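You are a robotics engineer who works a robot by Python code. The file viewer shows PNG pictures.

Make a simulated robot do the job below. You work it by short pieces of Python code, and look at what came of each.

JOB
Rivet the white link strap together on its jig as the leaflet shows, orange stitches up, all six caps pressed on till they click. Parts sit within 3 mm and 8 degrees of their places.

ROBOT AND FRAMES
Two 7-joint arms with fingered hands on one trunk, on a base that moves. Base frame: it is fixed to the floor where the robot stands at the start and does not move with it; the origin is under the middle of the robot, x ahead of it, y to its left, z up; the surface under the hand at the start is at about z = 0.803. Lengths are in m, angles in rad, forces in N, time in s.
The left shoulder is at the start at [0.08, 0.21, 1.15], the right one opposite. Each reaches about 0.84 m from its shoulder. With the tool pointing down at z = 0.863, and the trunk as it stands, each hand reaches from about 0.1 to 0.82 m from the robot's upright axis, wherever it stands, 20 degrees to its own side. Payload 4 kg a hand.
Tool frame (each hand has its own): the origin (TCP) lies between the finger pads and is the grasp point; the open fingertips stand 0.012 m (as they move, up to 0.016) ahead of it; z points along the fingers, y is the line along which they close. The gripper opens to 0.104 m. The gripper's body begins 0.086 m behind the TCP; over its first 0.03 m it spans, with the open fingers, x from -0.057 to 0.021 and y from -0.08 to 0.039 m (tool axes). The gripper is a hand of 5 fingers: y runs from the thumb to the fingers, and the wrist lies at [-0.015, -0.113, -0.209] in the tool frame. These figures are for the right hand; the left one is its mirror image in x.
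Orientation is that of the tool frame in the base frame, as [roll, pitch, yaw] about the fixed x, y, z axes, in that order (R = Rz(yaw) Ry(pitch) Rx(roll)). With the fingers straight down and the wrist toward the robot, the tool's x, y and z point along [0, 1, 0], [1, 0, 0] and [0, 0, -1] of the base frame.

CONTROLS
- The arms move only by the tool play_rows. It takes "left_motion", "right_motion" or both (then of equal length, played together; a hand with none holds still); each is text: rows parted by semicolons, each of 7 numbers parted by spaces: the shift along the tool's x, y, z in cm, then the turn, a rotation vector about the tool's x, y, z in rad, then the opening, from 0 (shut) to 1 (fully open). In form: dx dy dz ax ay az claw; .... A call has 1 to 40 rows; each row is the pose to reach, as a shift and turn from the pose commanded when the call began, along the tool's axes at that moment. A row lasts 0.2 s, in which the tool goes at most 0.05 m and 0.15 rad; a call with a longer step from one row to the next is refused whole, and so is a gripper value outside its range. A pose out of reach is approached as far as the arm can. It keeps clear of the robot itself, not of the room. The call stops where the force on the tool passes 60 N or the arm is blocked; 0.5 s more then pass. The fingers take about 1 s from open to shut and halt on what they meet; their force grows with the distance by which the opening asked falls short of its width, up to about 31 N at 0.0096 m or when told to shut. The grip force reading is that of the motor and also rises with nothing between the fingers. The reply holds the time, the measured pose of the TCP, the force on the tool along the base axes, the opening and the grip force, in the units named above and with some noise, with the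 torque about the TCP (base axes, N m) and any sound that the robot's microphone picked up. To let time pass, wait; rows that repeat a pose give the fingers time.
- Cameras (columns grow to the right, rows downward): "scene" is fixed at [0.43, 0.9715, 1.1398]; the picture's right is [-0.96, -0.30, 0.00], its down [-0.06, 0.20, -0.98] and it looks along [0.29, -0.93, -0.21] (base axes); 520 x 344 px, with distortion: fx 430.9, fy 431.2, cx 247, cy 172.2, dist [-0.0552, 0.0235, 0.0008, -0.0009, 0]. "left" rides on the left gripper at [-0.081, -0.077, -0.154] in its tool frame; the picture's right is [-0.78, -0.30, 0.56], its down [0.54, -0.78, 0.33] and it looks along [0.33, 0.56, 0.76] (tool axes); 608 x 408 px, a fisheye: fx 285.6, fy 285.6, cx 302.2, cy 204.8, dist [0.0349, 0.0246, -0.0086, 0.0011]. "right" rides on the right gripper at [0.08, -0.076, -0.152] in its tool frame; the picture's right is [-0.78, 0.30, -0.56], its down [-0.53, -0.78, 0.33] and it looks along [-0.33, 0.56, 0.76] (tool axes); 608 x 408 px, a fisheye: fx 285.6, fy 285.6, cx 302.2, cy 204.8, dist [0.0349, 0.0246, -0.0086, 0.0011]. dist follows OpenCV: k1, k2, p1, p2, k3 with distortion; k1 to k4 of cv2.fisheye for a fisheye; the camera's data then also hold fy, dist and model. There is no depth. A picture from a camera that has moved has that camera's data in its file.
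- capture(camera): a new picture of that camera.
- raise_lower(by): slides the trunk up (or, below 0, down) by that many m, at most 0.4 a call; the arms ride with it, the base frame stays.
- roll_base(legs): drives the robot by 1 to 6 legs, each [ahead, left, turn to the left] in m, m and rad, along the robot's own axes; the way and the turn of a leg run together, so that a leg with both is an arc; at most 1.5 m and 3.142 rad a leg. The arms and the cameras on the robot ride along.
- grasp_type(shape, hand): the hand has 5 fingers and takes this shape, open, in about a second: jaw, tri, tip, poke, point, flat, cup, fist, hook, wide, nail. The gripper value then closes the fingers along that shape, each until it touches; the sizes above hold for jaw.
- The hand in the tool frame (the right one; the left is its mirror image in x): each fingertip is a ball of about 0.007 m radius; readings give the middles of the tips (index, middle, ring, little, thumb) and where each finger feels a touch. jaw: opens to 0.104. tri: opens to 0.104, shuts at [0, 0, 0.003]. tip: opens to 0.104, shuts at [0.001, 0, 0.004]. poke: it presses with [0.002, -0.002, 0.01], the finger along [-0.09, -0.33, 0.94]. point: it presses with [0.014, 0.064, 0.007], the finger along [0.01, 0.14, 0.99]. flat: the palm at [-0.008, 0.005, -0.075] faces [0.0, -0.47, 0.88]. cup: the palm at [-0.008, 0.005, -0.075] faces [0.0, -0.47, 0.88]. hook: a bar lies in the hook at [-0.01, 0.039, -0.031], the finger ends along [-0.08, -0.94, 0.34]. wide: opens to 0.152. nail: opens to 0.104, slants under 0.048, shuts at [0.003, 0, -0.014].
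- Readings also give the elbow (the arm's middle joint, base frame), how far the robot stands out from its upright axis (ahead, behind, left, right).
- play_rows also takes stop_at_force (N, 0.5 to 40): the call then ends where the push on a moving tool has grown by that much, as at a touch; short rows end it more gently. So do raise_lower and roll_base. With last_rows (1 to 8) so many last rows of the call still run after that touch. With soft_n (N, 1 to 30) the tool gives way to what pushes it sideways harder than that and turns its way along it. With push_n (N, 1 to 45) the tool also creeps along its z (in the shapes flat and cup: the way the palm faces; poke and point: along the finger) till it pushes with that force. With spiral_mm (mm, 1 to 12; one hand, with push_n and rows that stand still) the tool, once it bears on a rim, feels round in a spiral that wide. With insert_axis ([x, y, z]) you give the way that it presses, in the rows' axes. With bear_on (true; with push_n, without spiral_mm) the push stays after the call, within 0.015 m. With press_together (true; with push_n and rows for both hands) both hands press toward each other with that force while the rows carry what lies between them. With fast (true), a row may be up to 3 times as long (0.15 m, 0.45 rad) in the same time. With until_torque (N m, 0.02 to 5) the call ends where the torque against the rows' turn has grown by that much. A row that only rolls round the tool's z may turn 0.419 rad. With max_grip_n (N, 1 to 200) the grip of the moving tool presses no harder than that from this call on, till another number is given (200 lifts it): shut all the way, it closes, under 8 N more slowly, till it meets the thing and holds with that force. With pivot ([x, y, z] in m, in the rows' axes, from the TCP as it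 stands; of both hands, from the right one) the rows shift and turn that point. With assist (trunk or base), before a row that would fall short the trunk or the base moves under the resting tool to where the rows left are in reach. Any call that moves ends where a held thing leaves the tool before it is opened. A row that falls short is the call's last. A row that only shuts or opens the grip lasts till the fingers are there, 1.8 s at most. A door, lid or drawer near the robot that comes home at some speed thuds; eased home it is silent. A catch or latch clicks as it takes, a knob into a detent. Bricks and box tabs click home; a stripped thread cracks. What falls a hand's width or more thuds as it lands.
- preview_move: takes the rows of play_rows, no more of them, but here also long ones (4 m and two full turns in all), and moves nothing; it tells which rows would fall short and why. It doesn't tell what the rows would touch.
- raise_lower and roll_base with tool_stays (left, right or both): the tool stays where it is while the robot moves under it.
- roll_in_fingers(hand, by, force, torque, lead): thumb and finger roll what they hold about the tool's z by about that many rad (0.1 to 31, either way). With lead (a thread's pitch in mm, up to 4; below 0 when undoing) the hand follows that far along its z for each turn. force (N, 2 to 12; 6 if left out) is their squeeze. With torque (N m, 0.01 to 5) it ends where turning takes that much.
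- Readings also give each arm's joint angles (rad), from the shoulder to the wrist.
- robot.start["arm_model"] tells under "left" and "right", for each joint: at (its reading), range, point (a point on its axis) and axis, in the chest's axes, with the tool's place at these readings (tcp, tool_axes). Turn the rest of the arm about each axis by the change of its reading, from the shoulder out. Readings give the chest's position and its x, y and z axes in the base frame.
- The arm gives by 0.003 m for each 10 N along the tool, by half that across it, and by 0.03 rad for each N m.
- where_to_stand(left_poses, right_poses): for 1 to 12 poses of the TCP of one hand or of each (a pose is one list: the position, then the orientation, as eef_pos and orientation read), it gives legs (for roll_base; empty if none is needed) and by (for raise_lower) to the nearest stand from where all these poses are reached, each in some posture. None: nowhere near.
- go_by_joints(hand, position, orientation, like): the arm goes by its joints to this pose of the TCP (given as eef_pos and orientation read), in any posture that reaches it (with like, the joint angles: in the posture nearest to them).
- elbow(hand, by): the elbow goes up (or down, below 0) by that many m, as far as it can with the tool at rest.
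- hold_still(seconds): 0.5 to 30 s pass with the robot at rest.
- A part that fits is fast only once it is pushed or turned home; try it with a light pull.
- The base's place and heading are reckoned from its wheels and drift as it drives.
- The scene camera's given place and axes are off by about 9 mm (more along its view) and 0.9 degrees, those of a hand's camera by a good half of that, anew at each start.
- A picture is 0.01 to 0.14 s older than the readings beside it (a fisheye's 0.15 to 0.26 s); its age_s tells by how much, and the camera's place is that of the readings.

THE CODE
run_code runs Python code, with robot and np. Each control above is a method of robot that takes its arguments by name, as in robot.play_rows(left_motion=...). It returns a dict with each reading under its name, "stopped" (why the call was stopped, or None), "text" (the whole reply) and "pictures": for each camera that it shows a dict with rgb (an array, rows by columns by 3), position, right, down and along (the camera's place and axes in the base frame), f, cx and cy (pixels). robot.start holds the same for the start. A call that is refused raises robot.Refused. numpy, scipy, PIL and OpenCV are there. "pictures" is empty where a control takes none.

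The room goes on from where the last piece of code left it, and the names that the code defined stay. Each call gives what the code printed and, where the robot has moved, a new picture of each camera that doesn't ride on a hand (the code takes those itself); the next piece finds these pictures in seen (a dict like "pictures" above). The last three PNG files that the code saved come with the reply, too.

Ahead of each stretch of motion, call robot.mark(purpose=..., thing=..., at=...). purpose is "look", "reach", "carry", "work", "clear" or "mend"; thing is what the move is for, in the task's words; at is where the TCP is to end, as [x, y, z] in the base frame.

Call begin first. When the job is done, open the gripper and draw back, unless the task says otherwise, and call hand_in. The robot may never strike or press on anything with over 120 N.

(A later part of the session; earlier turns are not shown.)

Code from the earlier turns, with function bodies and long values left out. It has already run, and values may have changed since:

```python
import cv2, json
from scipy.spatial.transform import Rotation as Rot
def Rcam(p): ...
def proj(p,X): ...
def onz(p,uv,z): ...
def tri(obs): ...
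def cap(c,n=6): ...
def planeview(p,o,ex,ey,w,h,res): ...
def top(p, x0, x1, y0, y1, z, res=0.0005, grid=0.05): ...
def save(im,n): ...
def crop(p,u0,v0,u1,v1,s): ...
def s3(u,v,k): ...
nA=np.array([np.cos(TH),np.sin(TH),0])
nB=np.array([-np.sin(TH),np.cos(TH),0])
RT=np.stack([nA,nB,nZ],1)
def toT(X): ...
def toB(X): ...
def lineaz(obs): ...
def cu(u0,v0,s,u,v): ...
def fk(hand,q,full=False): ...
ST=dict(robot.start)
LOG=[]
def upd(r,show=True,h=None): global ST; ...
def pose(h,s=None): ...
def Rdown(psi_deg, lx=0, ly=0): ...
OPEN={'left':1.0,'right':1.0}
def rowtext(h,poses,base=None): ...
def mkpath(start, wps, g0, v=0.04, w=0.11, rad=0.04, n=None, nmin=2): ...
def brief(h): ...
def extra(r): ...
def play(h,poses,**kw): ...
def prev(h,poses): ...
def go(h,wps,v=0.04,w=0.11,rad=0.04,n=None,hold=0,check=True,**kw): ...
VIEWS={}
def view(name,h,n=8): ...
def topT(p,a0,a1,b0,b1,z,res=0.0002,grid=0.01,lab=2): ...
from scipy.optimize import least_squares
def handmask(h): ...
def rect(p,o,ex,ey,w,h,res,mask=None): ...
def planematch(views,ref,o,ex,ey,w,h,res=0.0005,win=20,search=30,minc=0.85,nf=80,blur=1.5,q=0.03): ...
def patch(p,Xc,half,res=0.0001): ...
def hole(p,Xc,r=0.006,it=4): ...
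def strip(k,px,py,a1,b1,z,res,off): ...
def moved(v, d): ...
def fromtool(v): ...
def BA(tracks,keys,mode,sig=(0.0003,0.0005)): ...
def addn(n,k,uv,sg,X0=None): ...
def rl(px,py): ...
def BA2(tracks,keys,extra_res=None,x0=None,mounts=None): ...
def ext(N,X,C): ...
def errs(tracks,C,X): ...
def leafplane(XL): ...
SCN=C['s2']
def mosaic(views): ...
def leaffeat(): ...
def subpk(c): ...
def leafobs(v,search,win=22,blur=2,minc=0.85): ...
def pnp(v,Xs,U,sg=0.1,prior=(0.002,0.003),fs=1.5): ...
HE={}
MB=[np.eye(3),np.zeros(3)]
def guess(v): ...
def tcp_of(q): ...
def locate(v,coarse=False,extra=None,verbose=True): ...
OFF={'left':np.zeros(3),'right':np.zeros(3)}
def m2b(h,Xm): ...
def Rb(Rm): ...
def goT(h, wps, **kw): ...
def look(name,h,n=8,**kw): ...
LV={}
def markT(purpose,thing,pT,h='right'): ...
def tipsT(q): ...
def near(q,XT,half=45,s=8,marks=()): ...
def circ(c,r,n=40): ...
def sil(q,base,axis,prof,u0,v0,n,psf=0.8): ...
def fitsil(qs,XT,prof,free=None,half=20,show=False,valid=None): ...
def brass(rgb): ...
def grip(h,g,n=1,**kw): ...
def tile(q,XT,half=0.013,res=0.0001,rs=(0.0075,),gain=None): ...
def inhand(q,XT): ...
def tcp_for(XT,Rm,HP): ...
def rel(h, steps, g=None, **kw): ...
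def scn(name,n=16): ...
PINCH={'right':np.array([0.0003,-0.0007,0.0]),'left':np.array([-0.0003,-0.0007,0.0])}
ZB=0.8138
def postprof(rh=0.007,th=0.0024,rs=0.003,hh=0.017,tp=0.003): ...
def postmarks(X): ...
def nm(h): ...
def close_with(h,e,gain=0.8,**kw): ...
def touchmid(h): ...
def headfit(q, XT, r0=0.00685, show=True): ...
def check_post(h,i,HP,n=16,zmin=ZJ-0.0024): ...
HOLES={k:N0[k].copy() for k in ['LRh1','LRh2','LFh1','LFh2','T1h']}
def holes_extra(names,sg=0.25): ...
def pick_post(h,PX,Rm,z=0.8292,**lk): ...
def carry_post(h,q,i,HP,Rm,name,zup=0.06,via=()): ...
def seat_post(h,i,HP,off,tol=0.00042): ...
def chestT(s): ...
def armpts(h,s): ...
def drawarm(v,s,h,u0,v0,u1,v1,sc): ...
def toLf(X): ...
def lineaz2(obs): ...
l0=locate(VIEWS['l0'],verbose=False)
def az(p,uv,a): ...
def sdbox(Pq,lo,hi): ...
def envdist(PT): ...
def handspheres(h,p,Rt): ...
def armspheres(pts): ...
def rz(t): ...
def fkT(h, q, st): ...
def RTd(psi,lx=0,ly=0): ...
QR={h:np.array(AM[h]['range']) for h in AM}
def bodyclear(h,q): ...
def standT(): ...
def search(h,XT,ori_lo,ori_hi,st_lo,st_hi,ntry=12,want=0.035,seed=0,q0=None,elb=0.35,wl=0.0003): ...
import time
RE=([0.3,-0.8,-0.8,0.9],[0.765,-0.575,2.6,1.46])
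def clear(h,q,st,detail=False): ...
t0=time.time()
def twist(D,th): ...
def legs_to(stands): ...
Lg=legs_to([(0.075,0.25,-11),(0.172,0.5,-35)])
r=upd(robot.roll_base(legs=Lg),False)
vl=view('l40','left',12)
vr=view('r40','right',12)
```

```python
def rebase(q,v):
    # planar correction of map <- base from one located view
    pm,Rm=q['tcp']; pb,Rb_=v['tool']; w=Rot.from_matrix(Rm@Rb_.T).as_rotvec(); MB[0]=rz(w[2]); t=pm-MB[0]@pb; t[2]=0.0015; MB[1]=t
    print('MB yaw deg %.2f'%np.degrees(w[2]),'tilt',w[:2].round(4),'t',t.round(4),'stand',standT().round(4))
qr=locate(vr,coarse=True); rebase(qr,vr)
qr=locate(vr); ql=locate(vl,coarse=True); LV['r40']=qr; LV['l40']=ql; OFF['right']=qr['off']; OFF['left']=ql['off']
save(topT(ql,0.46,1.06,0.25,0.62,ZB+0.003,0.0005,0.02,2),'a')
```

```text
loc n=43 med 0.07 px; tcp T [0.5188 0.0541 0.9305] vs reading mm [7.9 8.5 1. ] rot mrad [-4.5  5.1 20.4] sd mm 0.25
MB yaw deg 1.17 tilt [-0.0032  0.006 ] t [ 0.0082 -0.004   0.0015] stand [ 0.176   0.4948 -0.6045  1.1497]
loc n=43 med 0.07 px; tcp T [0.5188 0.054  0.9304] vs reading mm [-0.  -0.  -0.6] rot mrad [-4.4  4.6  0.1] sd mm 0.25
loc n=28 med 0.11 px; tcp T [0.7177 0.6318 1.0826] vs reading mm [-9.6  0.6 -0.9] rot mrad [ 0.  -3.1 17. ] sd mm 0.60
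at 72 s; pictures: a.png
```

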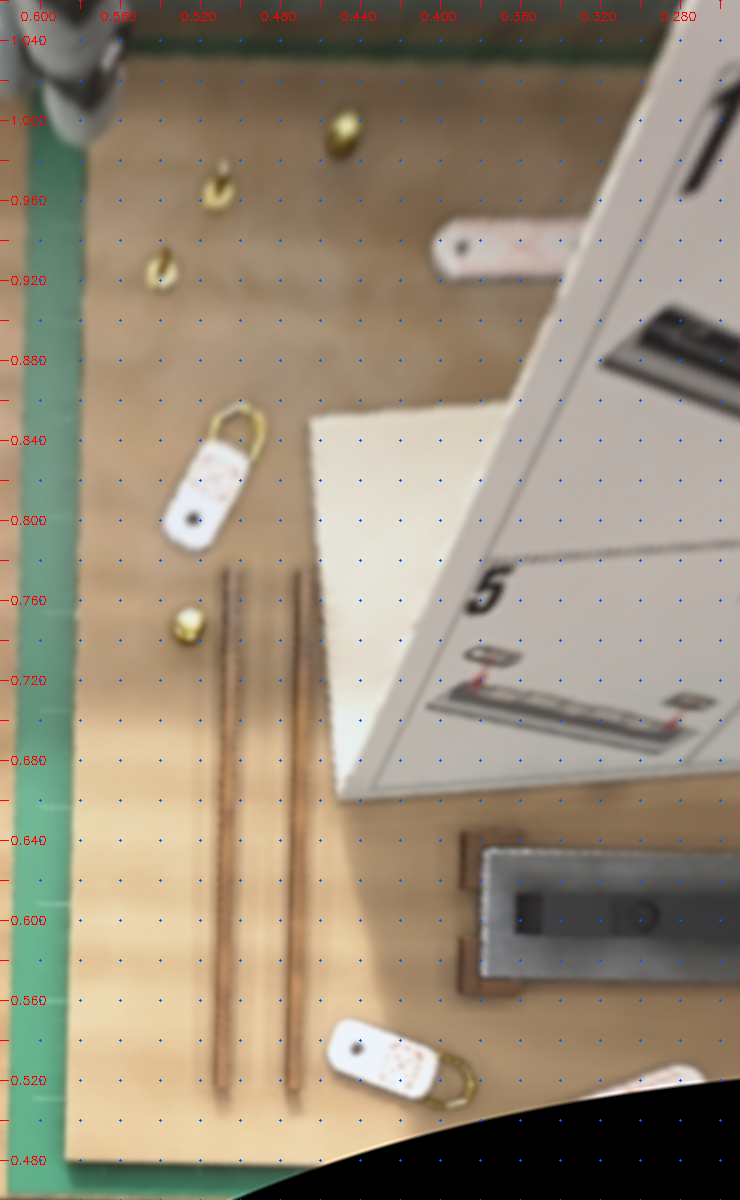

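```python
print(LOG[-1]['text'])
r=upd(robot.hold_still(seconds=0.5),False); print(ST['robot x, y, heading'],ST['right_orientation'],ST['left_orientation']); brief('left'); brief('right')
vl=view('l41','left',12); vr=view('r41','right',12)
qr=locate(vr,coarse=True); ql=locate(vl,coarse=True)
for v in (vl,vr,VIEWS['l40'],VIEWS['r40']):
    p,Rt=v['tool']; print((Rt.T@(v['position']-p)).round(4), Rot.from_matrix(Rcam(v)@Rt).as_rotvec().round(4))
```

```text
time_s: 71.6
left_eef_pos: [0.8576, 0.4261, 1.082]
left_orientation: [-3.138, 0.006, 0.705]
left_wrist_force: [-0.1, -1.0, -0.1]
left_wrist_torque: [0.03, 0.01, -0.03]
left_finger_gap: 0.1037
left_gripper_force: 0.1
left_shape: jaw
left_fingertips: [[-0.007, 0.0574, 0.0034], [0.0109, 0.0594, 0.0035], [0.0278, 0.0602, 0.0004], [0.0435, 0.0573, -0.0191], [-0.0005, -0.0597, 0.0024]]
left_joint angles: [1.576, 1.374, -0.777, 1.848, 1.459, -1.747, 0.134]
left_elbow: [0.7045, 0.7122, 1.079]
right_eef_pos: [0.5071, -0.0776, 0.9295]
right_orientation: [-3.142, 0.001, 0.467]
right_wrist_force: [-0.1, 0.4, 0.4]
right_wrist_torque: [-0.01, 0.01, 0.02]
right_finger_gap: 0.0177
right_gripper_force: 0.0
right_shape: tip
right_fingertips: [[0.0002, 0.016, 0.004], [-0.0071, -0.0035, -0.0474], [-0.0252, -0.007, -0.0545], [-0.037, -0.0079, -0.0622], [0.0006, -0.0163, 0.0028]]
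right_joint angles: [0.702, 1.262, -1.356, 1.789, 0.695, -1.602, 1.164]
right_elbow: [0.1566, -0.0476, 1.0558]
trunk travel left (down, up): [-0.524, 0.316]
robot x, y, heading: [0.2842, 0.4387, -0.867]
stands out: [0.58, 0.27, 0.563, 0.477]
chest position: [0.2897, 0.4367, 1.1482]
chest axes: [[0.6481, -0.7616, -0.0023], [0.7616, 0.6481, -0.004], [0.0046, 0.0008, 1.0]]
[0.2841, 0.4386, -0.867] [-3.142, 0.001, 0.467] [-3.137, 0.006, 0.708]
left T [0.7307 0.6183 1.0823] F [0.6, 0.4, -0.4] gap 0.1037 grip 0.1 q [1.58, 1.37, -0.777, 1.843, 1.459, -1.745, 0.126] t 72.1 chest z 1.1487
right T [0.5106 0.0455 0.9295] F [-0.1, -0.1, -0.2] gap 0.0177 grip 0.1 q [0.695, 1.264, -1.356, 1.789, 0.695, -1.606, 1.169] t 72.1 chest z 1.1487
loc n=42 med 0.07 px; tcp T [0.5158 0.0529 0.93  ] vs reading mm [-2.7 -1.  -1. ] rot mrad [-1.2  3.8 -9.9] sd mm 0.25
loc n=30 med 0.10 px; tcp T [0.7252 0.6261 1.0851] vs reading mm [-1.6 -5.1  1.2] rot mrad [ 4.1 -7.3 -9.7] sd mm 0.57
[-0.0818 -0.0776 -0.1524] [0.6777 0.6748 2.5033]
[ 0.0814 -0.075  -0.1516] [ 0.6754 -0.6721 -2.5062]
[-0.0824 -0.0767 -0.1541] [0.6774 0.6722 2.5055]
[ 0.0815 -0.075  -0.1515] [ 0.6765 -0.6722 -2.5061]
at 72 s; pictures: scene
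```

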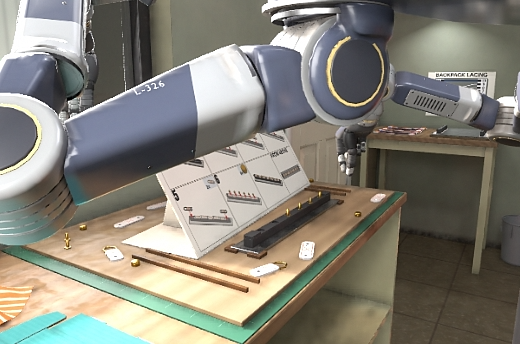

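```python
rebase(qr,vr); qr=locate(vr); ql=locate(vl); LV['r41']=qr; LV['l41']=ql; OFF['right']=qr['off']; OFF['left']=ql['off']
for n,g in [('T2h',(0.800,0.524)),('LB1h1',(0.936,0.389)),('T1h',(0.5355,0.442))]:
    X_,uv,d=hole(ql,toB([*g,0.817])); print(n,toT(X_).round(4),round(d,4)); 
    if n!='T1h': HOLES[n]=X_
PA=fitsil([ql],[0.922,0.5395,ZB],postprof()); PB=fitsil([ql],[0.9625,0.5115,ZB],postprof()); print(PA,PB)
markT('reach','fifth post',[PA[0],PA[1],0.829],'left')
r=upd(robot.grasp_type(shape='tip',hand='left'),False); OPEN['left']=1.0; print(ST['left_fingertips'])
def ik(h,XT,RTm,st,q0,wq=0.02):
    def f(q):
        p,Rt,pts,axs=fkT(h,q,st); return np.r_[(p-XT)*30,Rot.from_matrix(RTm.T@Rt).as_rotvec()*6,(q-q0)*wq]
    s=least_squares(f,np.clip(q0,QR[h][:,0]+0.011,QR[h][:,1]-0.011),bounds=(QR[h][:,0]+0.01,QR[h][:,1]-0.01)); return s.x,np.linalg.norm(s.fun[:3])/30
def simulate(h,wps,st=None,q0=None,start=None,v=0.04,rad=0.04,w=0.11,step=2):
    st=standT() if st is None else st; q=np.array(ST[h+'_joint angles']) if q0 is None else q0
    if start is None: p,Rt,_,_=fkT(h,q,st); start=(p,Rt)
    ps=mkpath(start,[(p,None if Rm is None else RT.T@Rm,g) for p,Rm,g in wps],0,v,w,rad)
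    for i,(p,Rm,g) in enumerate(ps):
        q,e=ik(h,p,Rm,st,q)
        if i%step==0 or i==len(ps)-1: print(i,p.round(3),'e %.4f'%e,clear(h,q,st,True),q.round(2))
    return q
wp=[([0.84,0.59,0.95],Rdown(-20),0.3)]
qq=simulate('left',wp+[([PA[0],PA[1],0.875],Rdown(-15),0.17),([PA[0],PA[1],0.829],None,0.17)])
```

```text
MB yaw deg 0.60 tilt [-0.0002  0.0039] t [0.006  0.0007 0.0015] stand [ 0.1755  0.4928 -0.6143  1.1502]
loc n=42 med 0.07 px; tcp T [0.5157 0.0529 0.9299] vs reading mm [-0.  -0.  -1.1] rot mrad [-1.   3.4  0.1] sd mm 0.25
loc n=30 med 0.10 px; tcp T [0.7255 0.6261 1.0848] vs reading mm [-4.4 -2.   0.9] rot mrad [ 3.6 -6.3  0.1] sd mm 0.59
T2h [0.8005 0.5238 0.817 ] 0.006
LB1h1 [0.9358 0.389  0.817 ] 0.0064
T1h [0.536  0.4414 0.817 ] 0.0057
[0.92139856 0.53961756 0.8138    ] [0.96227964 0.51123641 0.8138    ]
[[-0.0004, 0.0585, 0.0033], [0.009, -0.0034, -0.0443], [0.0246, -0.0063, -0.0525], [0.0354, -0.0094, -0.0573], [-0.0005, -0.0597, 0.0024]]
0 [0.732 0.626 1.081] e 0.0000 0.144 hand8-panel (table 0.199) [ 1.57  1.36 -0.79  1.84  1.44 -1.73  0.13]
2 [0.768 0.614 1.037] e 0.0000 0.120 hand8-panel (table 0.178) [ 1.52  1.28 -0.92  1.81  1.26 -1.62  0.17]
4 [0.813 0.599 0.982] e 0.0000 0.106 hand5-panel (table 0.156) [ 1.45  1.19 -1.05  1.72  1.05 -1.49  0.24]
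6 [0.86  0.578 0.932] e 0.0000 0.057 hand14-panel (table 0.140) [ 1.33  1.14 -1.13  1.56  0.9  -1.35  0.31]
8 [0.908 0.548 0.887] e 0.0000 0.006 hand14-panel (table 0.095) [ 1.16  1.12 -1.16  1.33  0.8  -1.21  0.35]
10 [0.921 0.54  0.836] e 0.0000 0.028 hand14-panel (table 0.044) [ 1.11  1.05 -1.2   1.21  0.74 -1.08  0.35]
11 [0.921 0.54  0.829] e 0.0000 0.032 hand14-panel (table 0.037) [ 1.11  1.04 -1.2   1.2   0.73 -1.07  0.35]
at 73 s; pictures: scene
```

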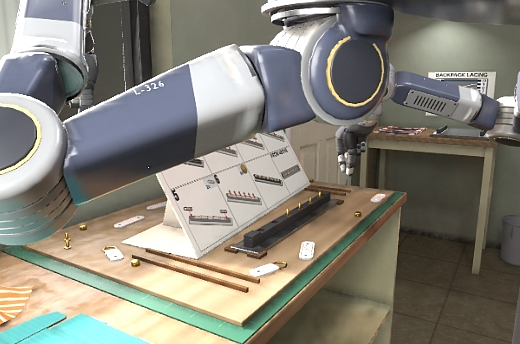

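```python
vl=view('l42','left',12); ql=locate(vl); qr0=locate(VIEWS['r0b'],verbose=False) if False else None
def toolcam(v):
    q=dict(v); t,Rc=HE[v['hand']]; q['position']=t.copy(); q['right'],q['down'],q['along']=Rc; return q
def tipcrop(v,flip,box=(230,150,420,380),s=4):
    q=toolcam(v); im=v['rgb']; uv=proj(q,v['tips'][[0,4]])
    if flip: im=im[:,::-1]; uv[:,0]=607-uv[:,0]
    c=cv2.resize(im[box[1]:box[3],box[0]:box[2]],None,fx=s,fy=s,interpolation=cv2.INTER_CUBIC)
    for u in uv: cv2.drawMarker(c,(int((u[0]-box[0]+.5)*s),int((u[1]-box[1]+.5)*s)),(255,0,0),0,9,1)
    print(uv.round(1)); return c
save(np.hstack([tipcrop(VIEWS['r0b'],False),tipcrop(vl,True)]),'a')
save(np.hstack([cv2.resize(VIEWS['r0b']['rgb'][140:408,340:608],None,fx=3,fy=3,interpolation=cv2.INTER_CUBIC),cv2.resize(vl['rgb'][:,::-1][140:408,340:608],None,fx=3,fy=3,interpolation=cv2.INTER_CUBIC)]),'b')
```

```text
loc n=28 med 0.13 px; tcp T [0.7272 0.6291 1.0833] vs reading mm [-1.3  1.4 -1.2] rot mrad [ 0.2 -2.5  1.9] sd mm 0.61
[[317.  190.6]
 [266.4 331.2]]
[[324.4 198.7]
 [274.3 346.2]]
at 73 s; pictures: a.png, b.png
```

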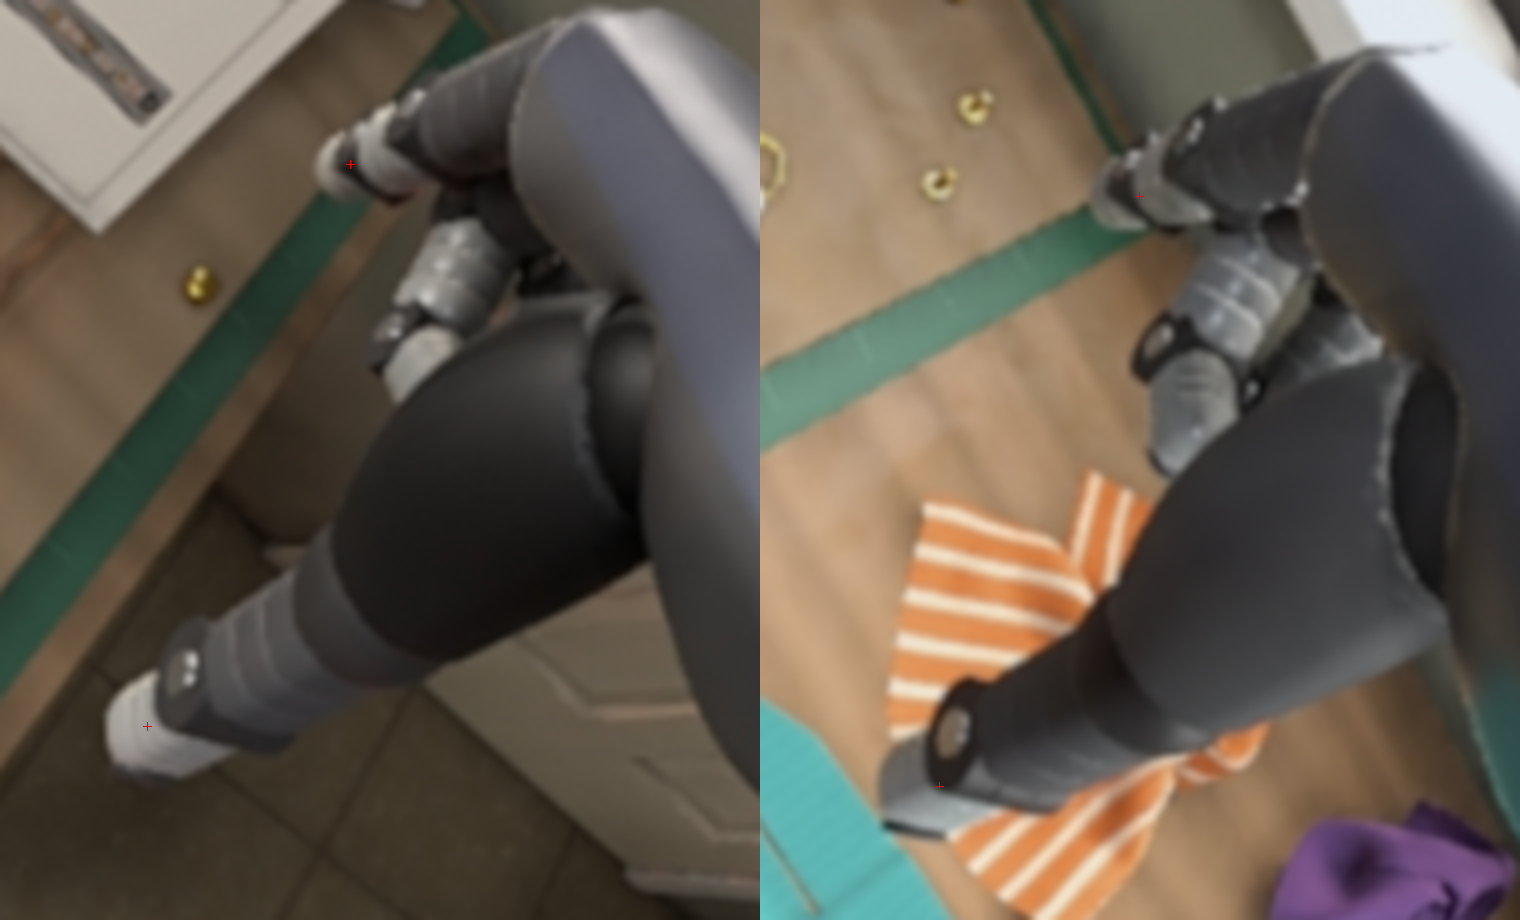

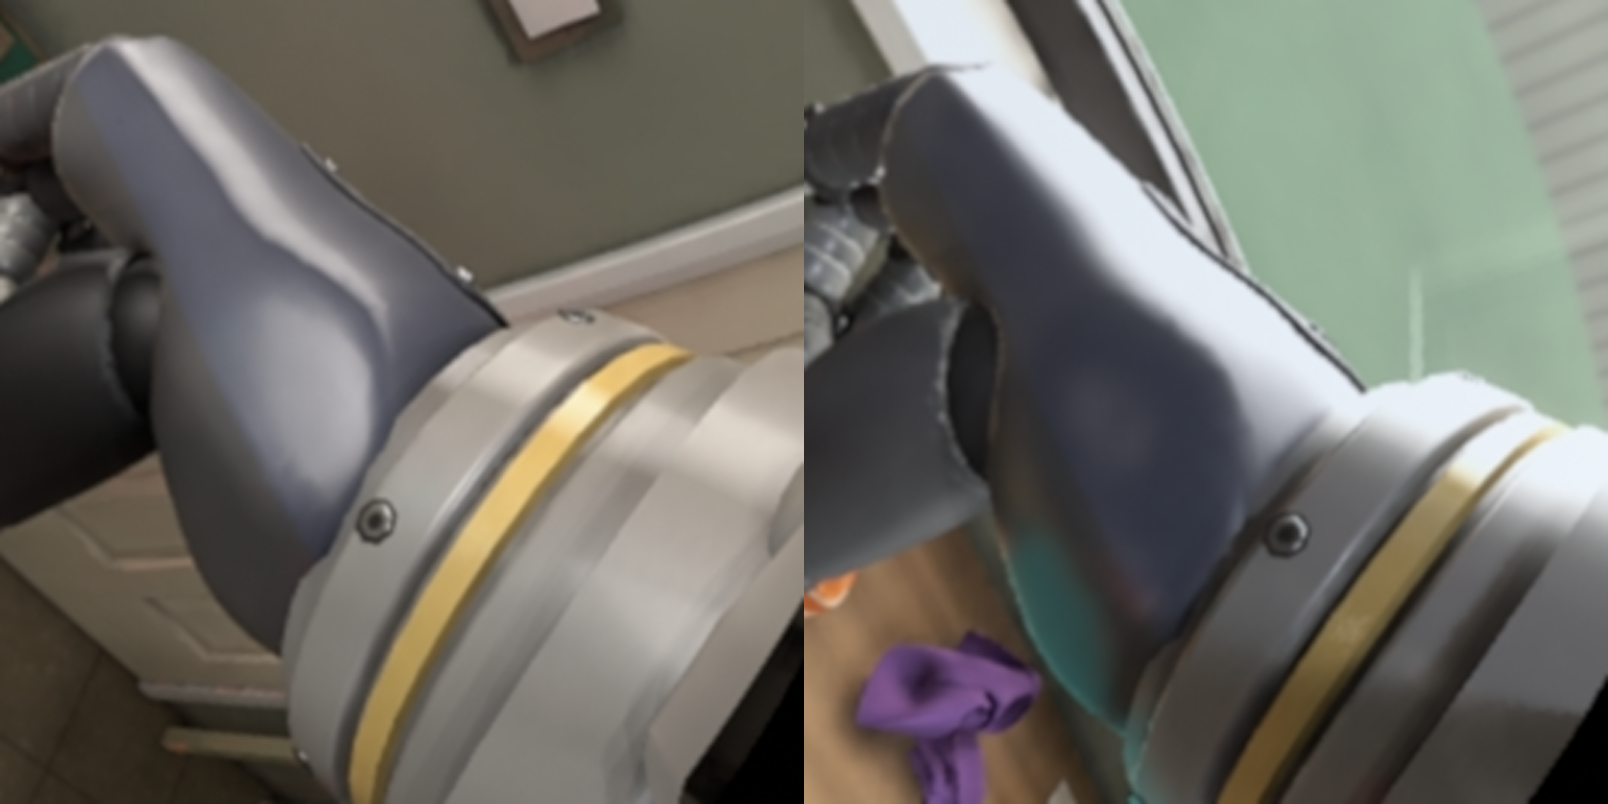

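```python
R45=Rdown(-45)
wp=[([0.865,0.585,0.93],R45,0.17),([PA[0],PA[1],0.868],R45,0.17)]
simulate('left',wp,step=3)
goT('left',wp,v=0.035,hold=3)
vl=view('l43','left',12); save(crop(vl,0,0,608,408,2),'a')
ss=scn('s43'); save(crop(ss,20,150,170,270,8),'b')
save(np.hstack([tipcrop(VIEWS['r21'],False,(250,190,350,310),7),tipcrop(vl,True,(250,190,350,310),7)]),'c'); print(vl['tips'][[0,4]],VIEWS['r21']['tips'][[0,4]])
```

```text
0 [0.732 0.627 1.081] e 0.0000 0.143 hand8-panel (table 0.199) [ 1.57  1.36 -0.79  1.84  1.44 -1.73  0.11]
3 [0.792 0.608 1.013] e 0.0000 0.106 hand5-panel (table 0.165) [ 1.48  1.23 -0.95  1.68  1.29 -1.55 -0.08]
6 [0.861 0.584 0.934] e 0.0000 0.099 hand7-sill (table 0.142) [ 1.32  1.15 -1.04  1.39  1.22 -1.35 -0.31]
9 [0.917 0.543 0.873] e 0.0000 0.040 hand7-sill (table 0.081) [ 1.12  1.13 -1.06  1.08  1.18 -1.16 -0.41]
10 [0.921 0.54  0.868] e 0.0000 0.036 hand7-sill (table 0.076) [ 1.1   1.13 -1.06  1.05  1.18 -1.15 -0.42]
  > left_mean force: [-0.08, -0.15, -0.08]
  > right_mean force: [0.39, 0.07, -0.07]
  > left joints allow a turn about the tool's z of: [0.873, -2.443]
left T [0.9259 0.5301 0.8664] F [-0.6, -0.8, 0.9] gap 0.0159 grip 0.0 q [1.087, 1.126, -1.031, 1.038, 1.173, -1.157, -0.442] t 76.8 chest z 1.1488
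[[300.6 233. ]
 [287.7 273.2]]
[[307.8 243.7]
 [295.7 285.6]]
[[-0.001   0.016   0.0043]
 [ 0.0001 -0.017   0.0032]] [[ 0.0006  0.0159  0.0042]
 [-0.0002 -0.0174  0.003 ]]
at 77 s; pictures: scene, a.png, b.png, c.png
```

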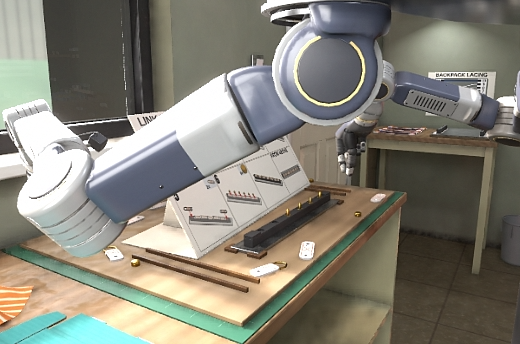

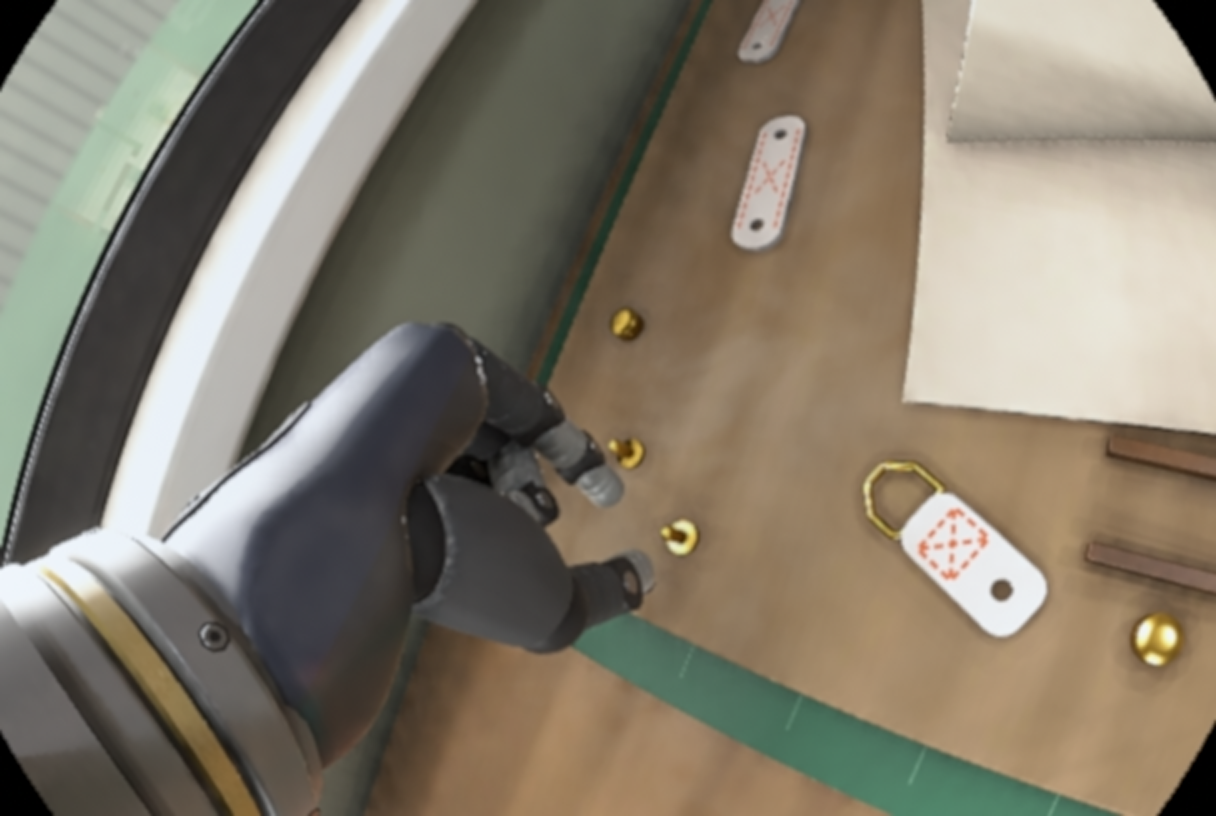

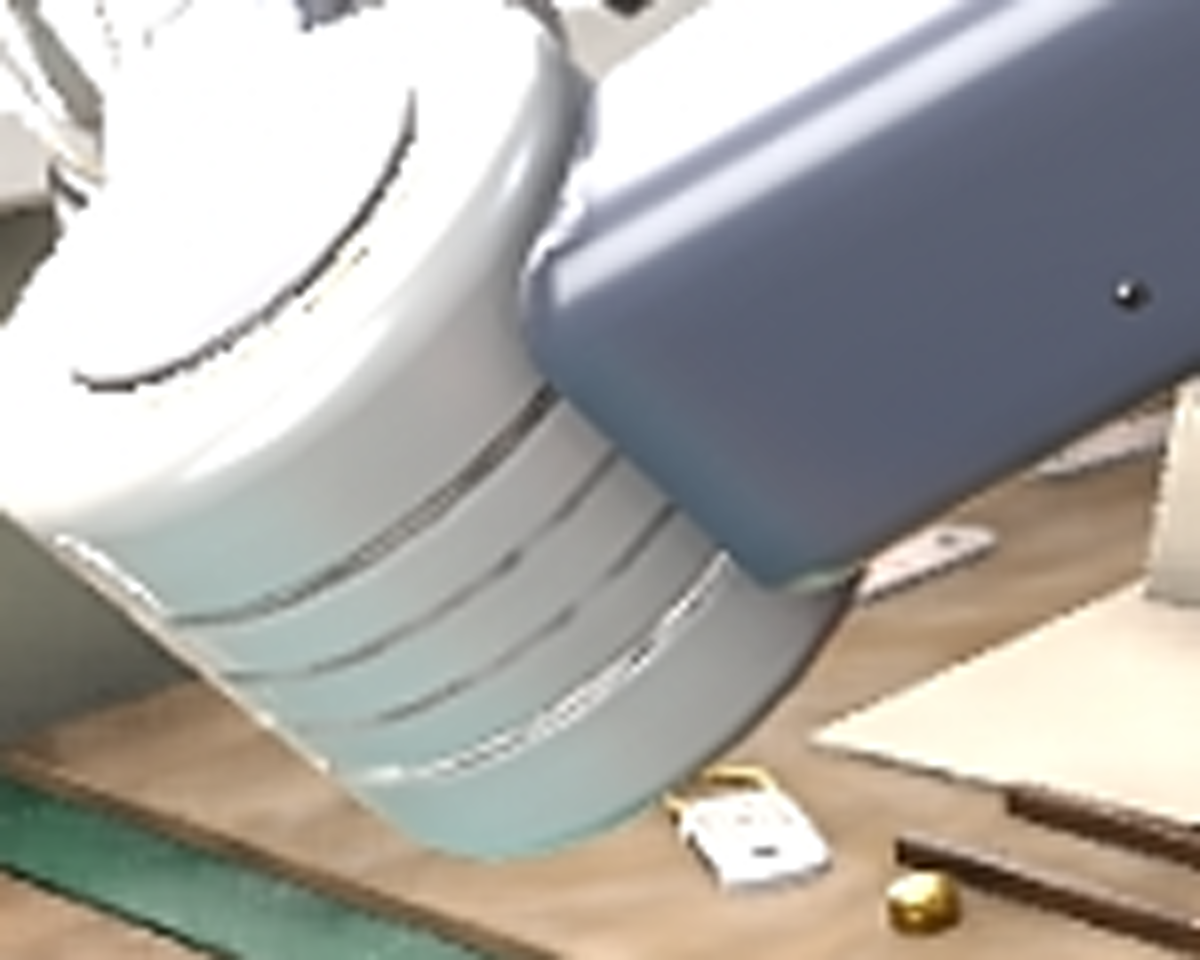

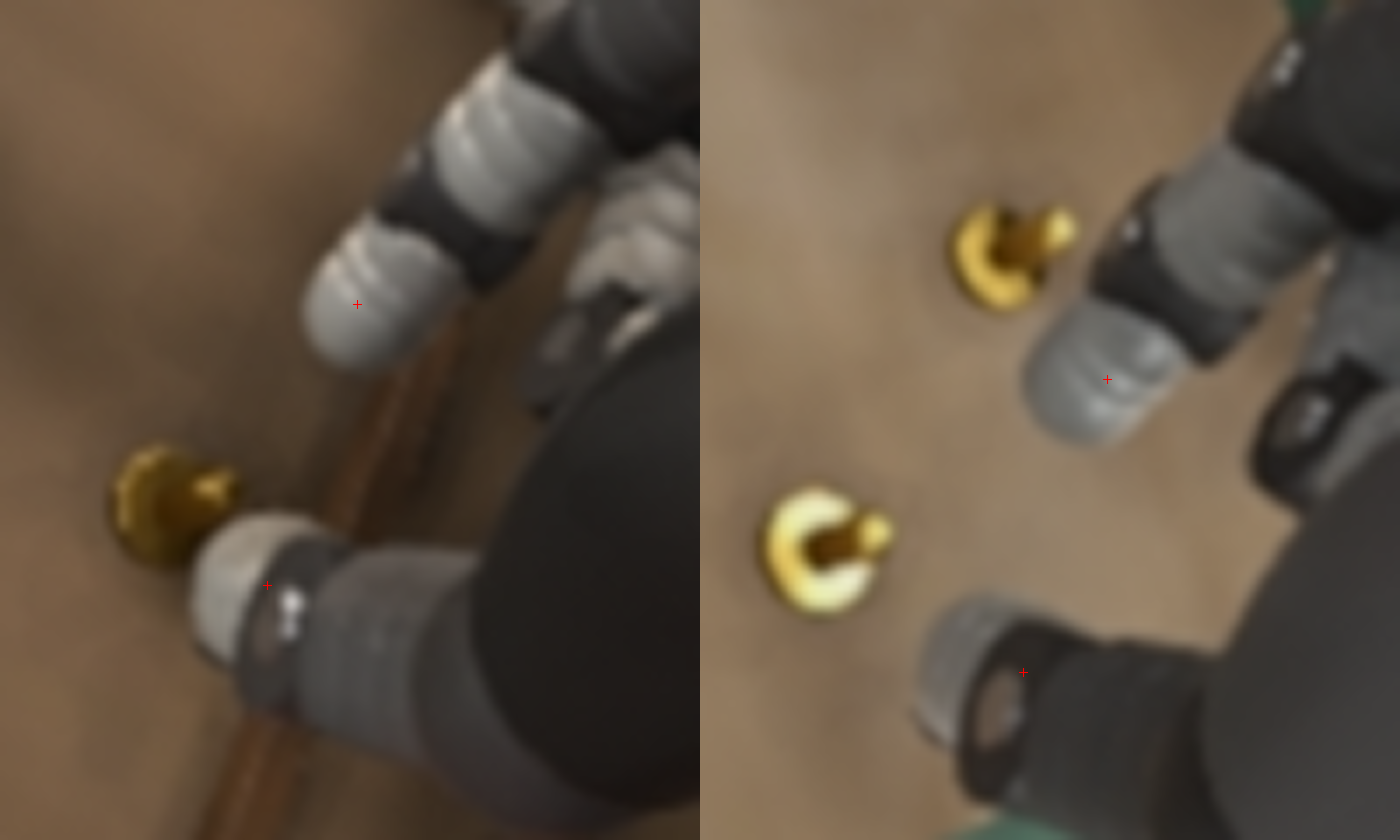

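```python
t,Rc=HE['left']; HE['left']=(t-Rc.T@np.array([0.00297,-0.0005,0]),Rc); print(HE['left'][0])
POSTS={'PA':PA.copy(),'PB':PB.copy()}
def local(v,hnames=(),pnames=(),prior=(0.004,0.004),verbose=True,useleaf=False):
    q0=guess(v); q=dict(q0); q['position']=q0['position']+OFF[v['hand']]; f=holes_extra(hnames,0.15)
    for it in range(3):
        Xs,U,sg=f(q)
        for n in pnames:
            X=fitsil(q,POSTS[n],postprof()); Xs=np.vstack([Xs,toB(POSTS[n]+[0,0,0.004])]); U=np.vstack([U,proj(q,toB(X+[0,0,0.004]))]); sg=np.r_[sg,0.5]
        if useleaf:
            Xl,Ul=leafobs(q,12); Xs=np.vstack([Xs,Xl]); U=np.vstack([U,Ul]); sg=np.r_[sg,np.full(len(Xl),0.12)]
        q,e,cov=pnp(q0,Xs,U,sg,prior,fs=4)
    q['tcp']=tcp_of(q); pg,Rg=tcp_of(q0); q['off']=q['tcp'][0]-pg
    if verbose: print('local n=%d'%len(e),e.round(2)[:8],'tcp T',toT(q['tcp'][0]).round(4),'vs reading mm',(toT(q['off'])*1000).round(1),'rot',(toT(Rot.from_matrix(q['tcp'][1]@Rg.T).as_rotvec())*1000).round(1))
    return q
def holes_extra(names,sg=0.25):
    def f(q):
        Xs=[];U=[]; m=handmask(q['hand'])
        for n in names:
            u=proj(q,HOLES[n])
            if not(12<u[0]<596 and 12<u[1]<396) or m[int(u[1])-8:int(u[1])+9,int(u[0])-8:int(u[0])+9].min()==0: continue
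            im,X=patch(q,HOLES[n],0.009,0.0003); g=cv2.GaussianBlur(im.mean(2),(0,0),4); ring=cv2.GaussianBlur(im.mean(2),(0,0),14); j,i=np.unravel_index((g-ring)[8:-8,8:-8].argmin(),(g.shape[0]-16,g.shape[1]-16))
            X_,uv,d=hole(q,X[j+8,i+8])
            if 0.005<d<0.008: Xs.append(HOLES[n]); U.append(uv)
        return np.array(Xs).reshape(-1,3),np.array(U).reshape(-1,2),np.full(len(Xs),sg)
    return f
OFF['left']=np.zeros(3)
q=local(vl,['T2h','LB1h1'],['PA','PB']); LV['l43']=q
for n,uv in [('LB1h2',(780,134)),('LB2h1',(757,46))]:
    X_,uv,d=hole(q,onz(q,s3(*uv,2),0.817)); print(n,toT(X_).round(4),d); HOLES[n]=X_
print(np.linalg.norm(HOLES['LB1h2']-HOLES['LB1h1']))
save(topT(q,0.72,1.05,0.17,0.58,ZB+0.003,0.0003,0.02,1),'a')
save(near(q,PA,marks=postmarks(PA)+postmarks(PB)+[tipsT(q)],half=60,s=8),'b')
```

```text
[-0.08547756 -0.07669055 -0.16001821]
local n=4 [0.06 0.14 1.65 0.43] tcp T [0.9234 0.5432 0.864 ] vs reading mm [-2.5  1.4 -3.9] rot [-9.9 -0.2  4.4]
LB1h2 [0.9377 0.3288 0.817 ] 0.0064401533
LB2h1 [0.9724 0.2459 0.817 ] 0.0060315197
0.060207911935287656
crop origin 282 209 scale 8
at 77 s; pictures: a.png, b.png
```

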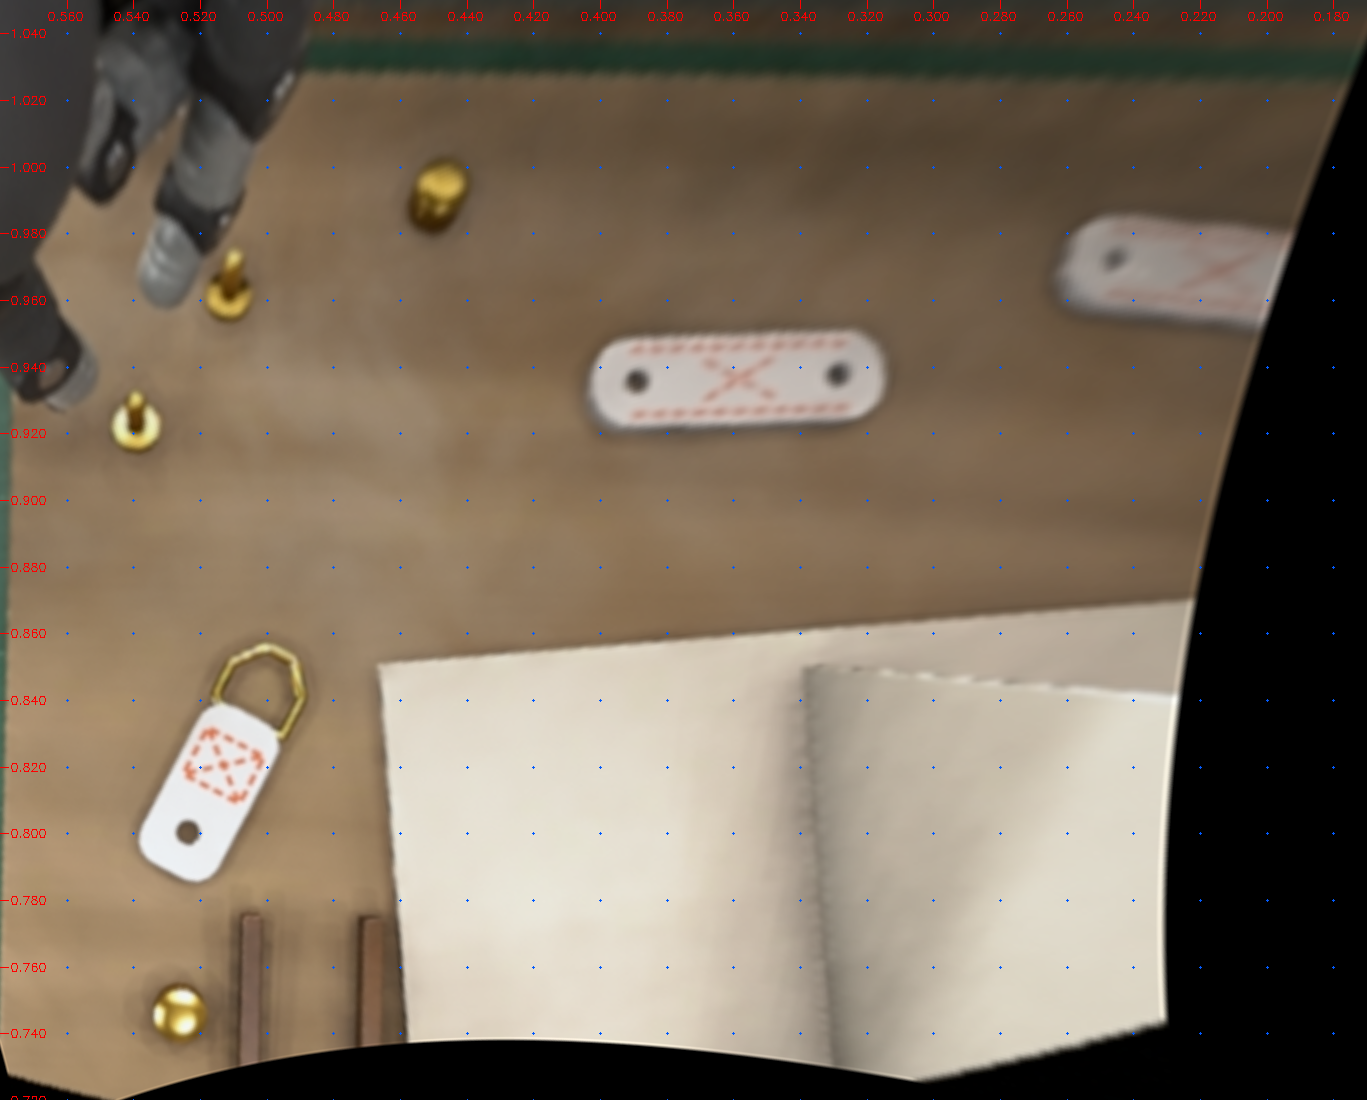

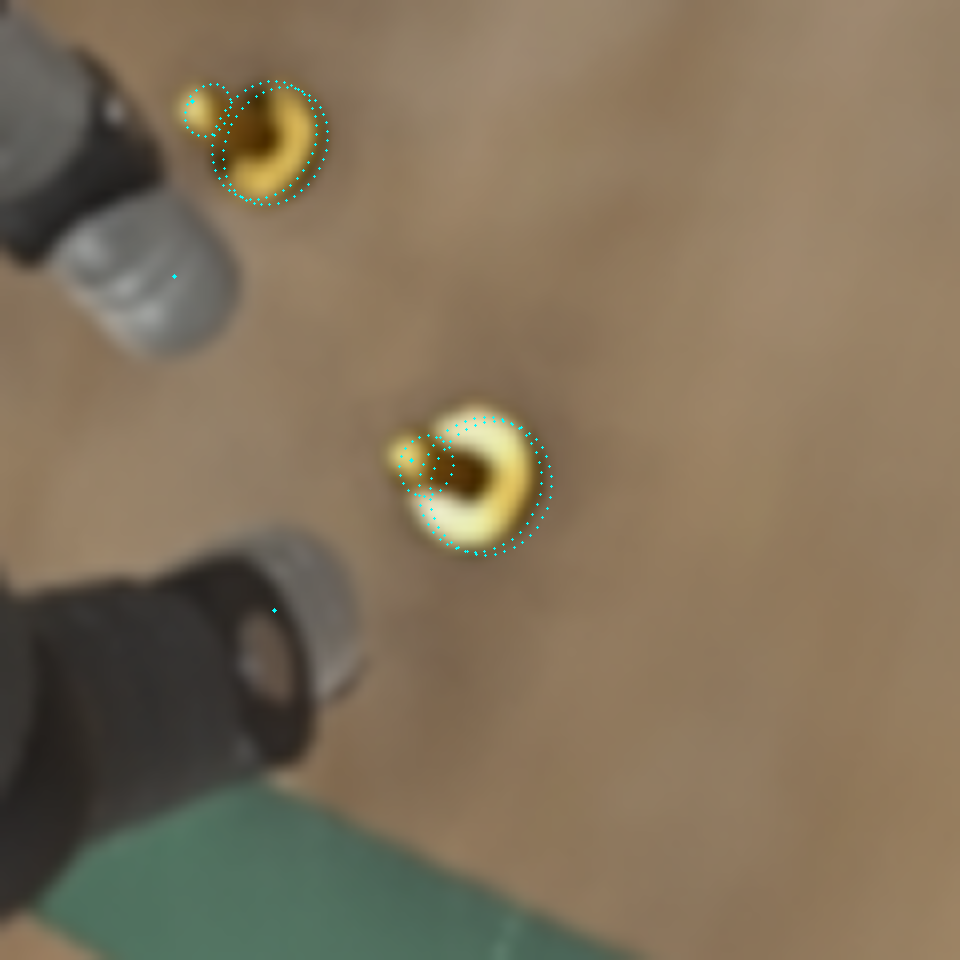

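```python
q41=locate(VIEWS['l41'],verbose=False); q42=locate(VIEWS['l42'],verbose=False); q43=LV['l43']
s27=dict(SCN); s27['rgb']=VIEWS['s27']['rgb']; s27['rgbf']=VIEWS['s27']['rgbf']
def corner(q,XT,half=0.012,res=0.0002):
    im,X=patch(q,toB(XT),half,res); g=im.mean(2).astype(np.float32); n=g.shape[0]//2
    c=cv2.cornerSubPix(g,np.array([[[n,n]]],np.float32),(35,35),(6,6),(3,50,0.01))[0,0]
    Xc=toB(XT)-(c[0]-n)*res*nB-(c[1]-n)*res*nA; return Xc,proj(q,Xc)
obs={}
for k,qq in [('a',q41),('b',q42),('c',q43)]:
    o={}
    for n in ['T2h','LB1h1','LB1h2','LB2h1','T1h']:
        if k!='c' and n in('LB1h2','LB2h1'): continue
        Xs,U,_=holes_extra([n])(qq)
        if len(U): o[n]=(U[0],0.12)
    Xc,uv=corner(qq,[0.851,0.4655,0.8186]); o['plate']=(uv,0.25); print(k,toT(Xc))
    for n in POSTS:
        X=fitsil(qq,POSTS[n],postprof()); o[n]=(proj(qq,toB(X+[0,0,0.003])),0.5); print(n,X)
    obs[k]=o
names=['T2h','LB1h1','LB1h2','LB2h1','T1h','plate','PA','PB']; X0=np.array([HOLES[n] if n in HOLES else toB([0.851,0.4655,0.8186]) if n=='plate' else toB(POSTS[n]+[0,0,0.003]) for n in names])
LO_={k:leafobs(qq,6) for k,qq in [('a',q41),('b',q42)]}; g43=guess(VIEWS['l43'])
def f(x):
    Cq={'a':moved(q41,x[:6]),'b':moved(q42,x[6:12]),'c':moved(g43,x[12:18])}; X=X0+x[18:].reshape(-1,3); Nn=dict(zip(names,X)); r=[]
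    for k in Cq:
        for n,(uv,sg) in obs[k].items(): r+=list((proj(Cq[k],Nn[n])-uv)/sg)
        if k in LO_: r+=list(((proj(Cq[k],LO_[k][0])-LO_[k][1])/0.15).ravel())
    r+=list(x[12:15]/0.004)+list(x[15:18]/0.004)
    r+=[(Nn[n][2]-z)/s for n,z,s in [('T2h',.817,.0003),('LB1h1',.817,.0003),('LB1h2',.817,.0003),('LB2h1',.817,.0003),('T1h',.817,.0003),('plate',.8186,.002),('PA',ZB+.003,.0004),('PB',ZB+.003,.0004)]]
    r+=list((Nn['T1h']-HOLES['T1h'])[:2]/0.0003); r.append((np.linalg.norm(Nn['LB1h1']-Nn['LB1h2'])-0.0596)/0.0001)
    return np.array(r)
s=least_squares(f,np.zeros(18+3*len(names)),loss='soft_l1',f_scale=2,x_scale=0.001); cov=np.linalg.inv(s.jac.T@s.jac)
qc=moved(g43,s.x[12:18]); qc['tcp']=tcp_of(qc); print(s.cost,toT(qc['tcp'][0]),toT(qc['tcp'][0]-tcp_of(g43)[0]),s.x[15:18],np.sqrt(np.diag(cov))[12:18])
X=X0+s.x[18:].reshape(-1,3)
for n,x in zip(names,X): print(n,toT(x).round(4))
```

```text
few features 1
few features 0
a [0.85367646 0.46934231 0.8186    ]
PA [0.9256775  0.54239876 0.8138    ]
PB [0.96642653 0.51410717 0.8138    ]
b [0.84988234 0.46693984 0.8186    ]
PA [0.92410012 0.53963193 0.8138    ]
PB [0.96362743 0.51162514 0.8138    ]
c [0.85024257 0.46711027 0.8186    ]
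PA [0.92291625 0.53939019 0.8138    ]
PB [0.96264245 0.51147365 0.8138    ]
19.395880314367822 [0.92367408 0.54260503 0.86552842] [-0.002283    0.00081769 -0.00239382] [-0.00239112 -0.00063159 -0.00272388] [0.00102988 0.00085956 0.00055939 0.00283481 0.00370172 0.00259028]
T2h [0.8006 0.5236 0.817 ]
LB1h1 [0.9358 0.389  0.817 ]
LB1h2 [0.9373 0.3294 0.8171]
LB2h1 [0.9713 0.2478 0.817 ]
T1h [0.5363 0.4416 0.817 ]
plate [0.851  0.4659 0.8162]
PA [0.9238 0.5393 0.8168]
PB [0.9637 0.5111 0.8168]
at 77 s; pictures: none, as the robot has not moved
```

```python
for n,x in zip(names,X):
    if n in HOLES and n!='T1h': HOLES[n]=x.copy()
    if n in POSTS: POSTS[n]=np.r_[toT(x)[:2],ZB]
OFF['left']=qc['tcp'][0]-tcp_of(g43)[0]; LV['l43']=qc
PINCH['left']=np.array([-0.0006,-0.0005,0])
def look2(h,fn,n=10):
    name=nm(h); v=view(name,h,n); q=fn(v); OFF[h]=q['off'].copy(); LV[name]=q; return q
def pick_post(h,PX,Rm,fn,z=0.8296):
    t=tcp_for([PX[0],PX[1],z],Rm,PINCH[h])
    goT(h,[(t,Rm,OPEN[h])],v=0.014,hold=3)
    q=look2(h,fn); X=fitsil(q,PX,postprof()); t=tcp_for([X[0],X[1],z],Rm,PINCH[h]); e=t-toT(q['tcp'][0]); print('post',X,'err mm',(e*1000).round(1))
    im=near(q,X+[0,0,0.007],marks=postmarks(X)+[tipsT(q)],half=30,s=13); save(im,'a')
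    return q,X,e
fnA=lambda v: local(v,['T2h','LB1h1','LB1h2'],['PB'],prior=(0.003,0.003))
q,X,e=pick_post('left',POSTS['PA'],R45,fnA)
```

```text
> left_mean force: [0.13, -0.15, -0.11]
  > right_mean force: [0.14, -0.08, 0.11]
  > left joints allow a turn about the tool's z of: [0.698, -2.269]
left T [0.9256 0.528  0.831 ] F [0.0, 0.5, 0.1] gap 0.0159 grip 0.0 q [1.077, 1.079, -1.066, 0.998, 1.161, -1.091, -0.471] t 78.7 chest z 1.149
local n=4 [0.03 0.14 0.05 1.16] tcp T [0.9217 0.5392 0.8305] vs reading mm [-3.9 -0.5 -2.1] rot [-2.7  1.4  2.2]
post [0.92359921 0.53910959 0.8138    ] err mm [ 2.7 -0.1 -0.9]
crop origin 281 233 scale 13
at 79 s; pictures: scene, a.png
```

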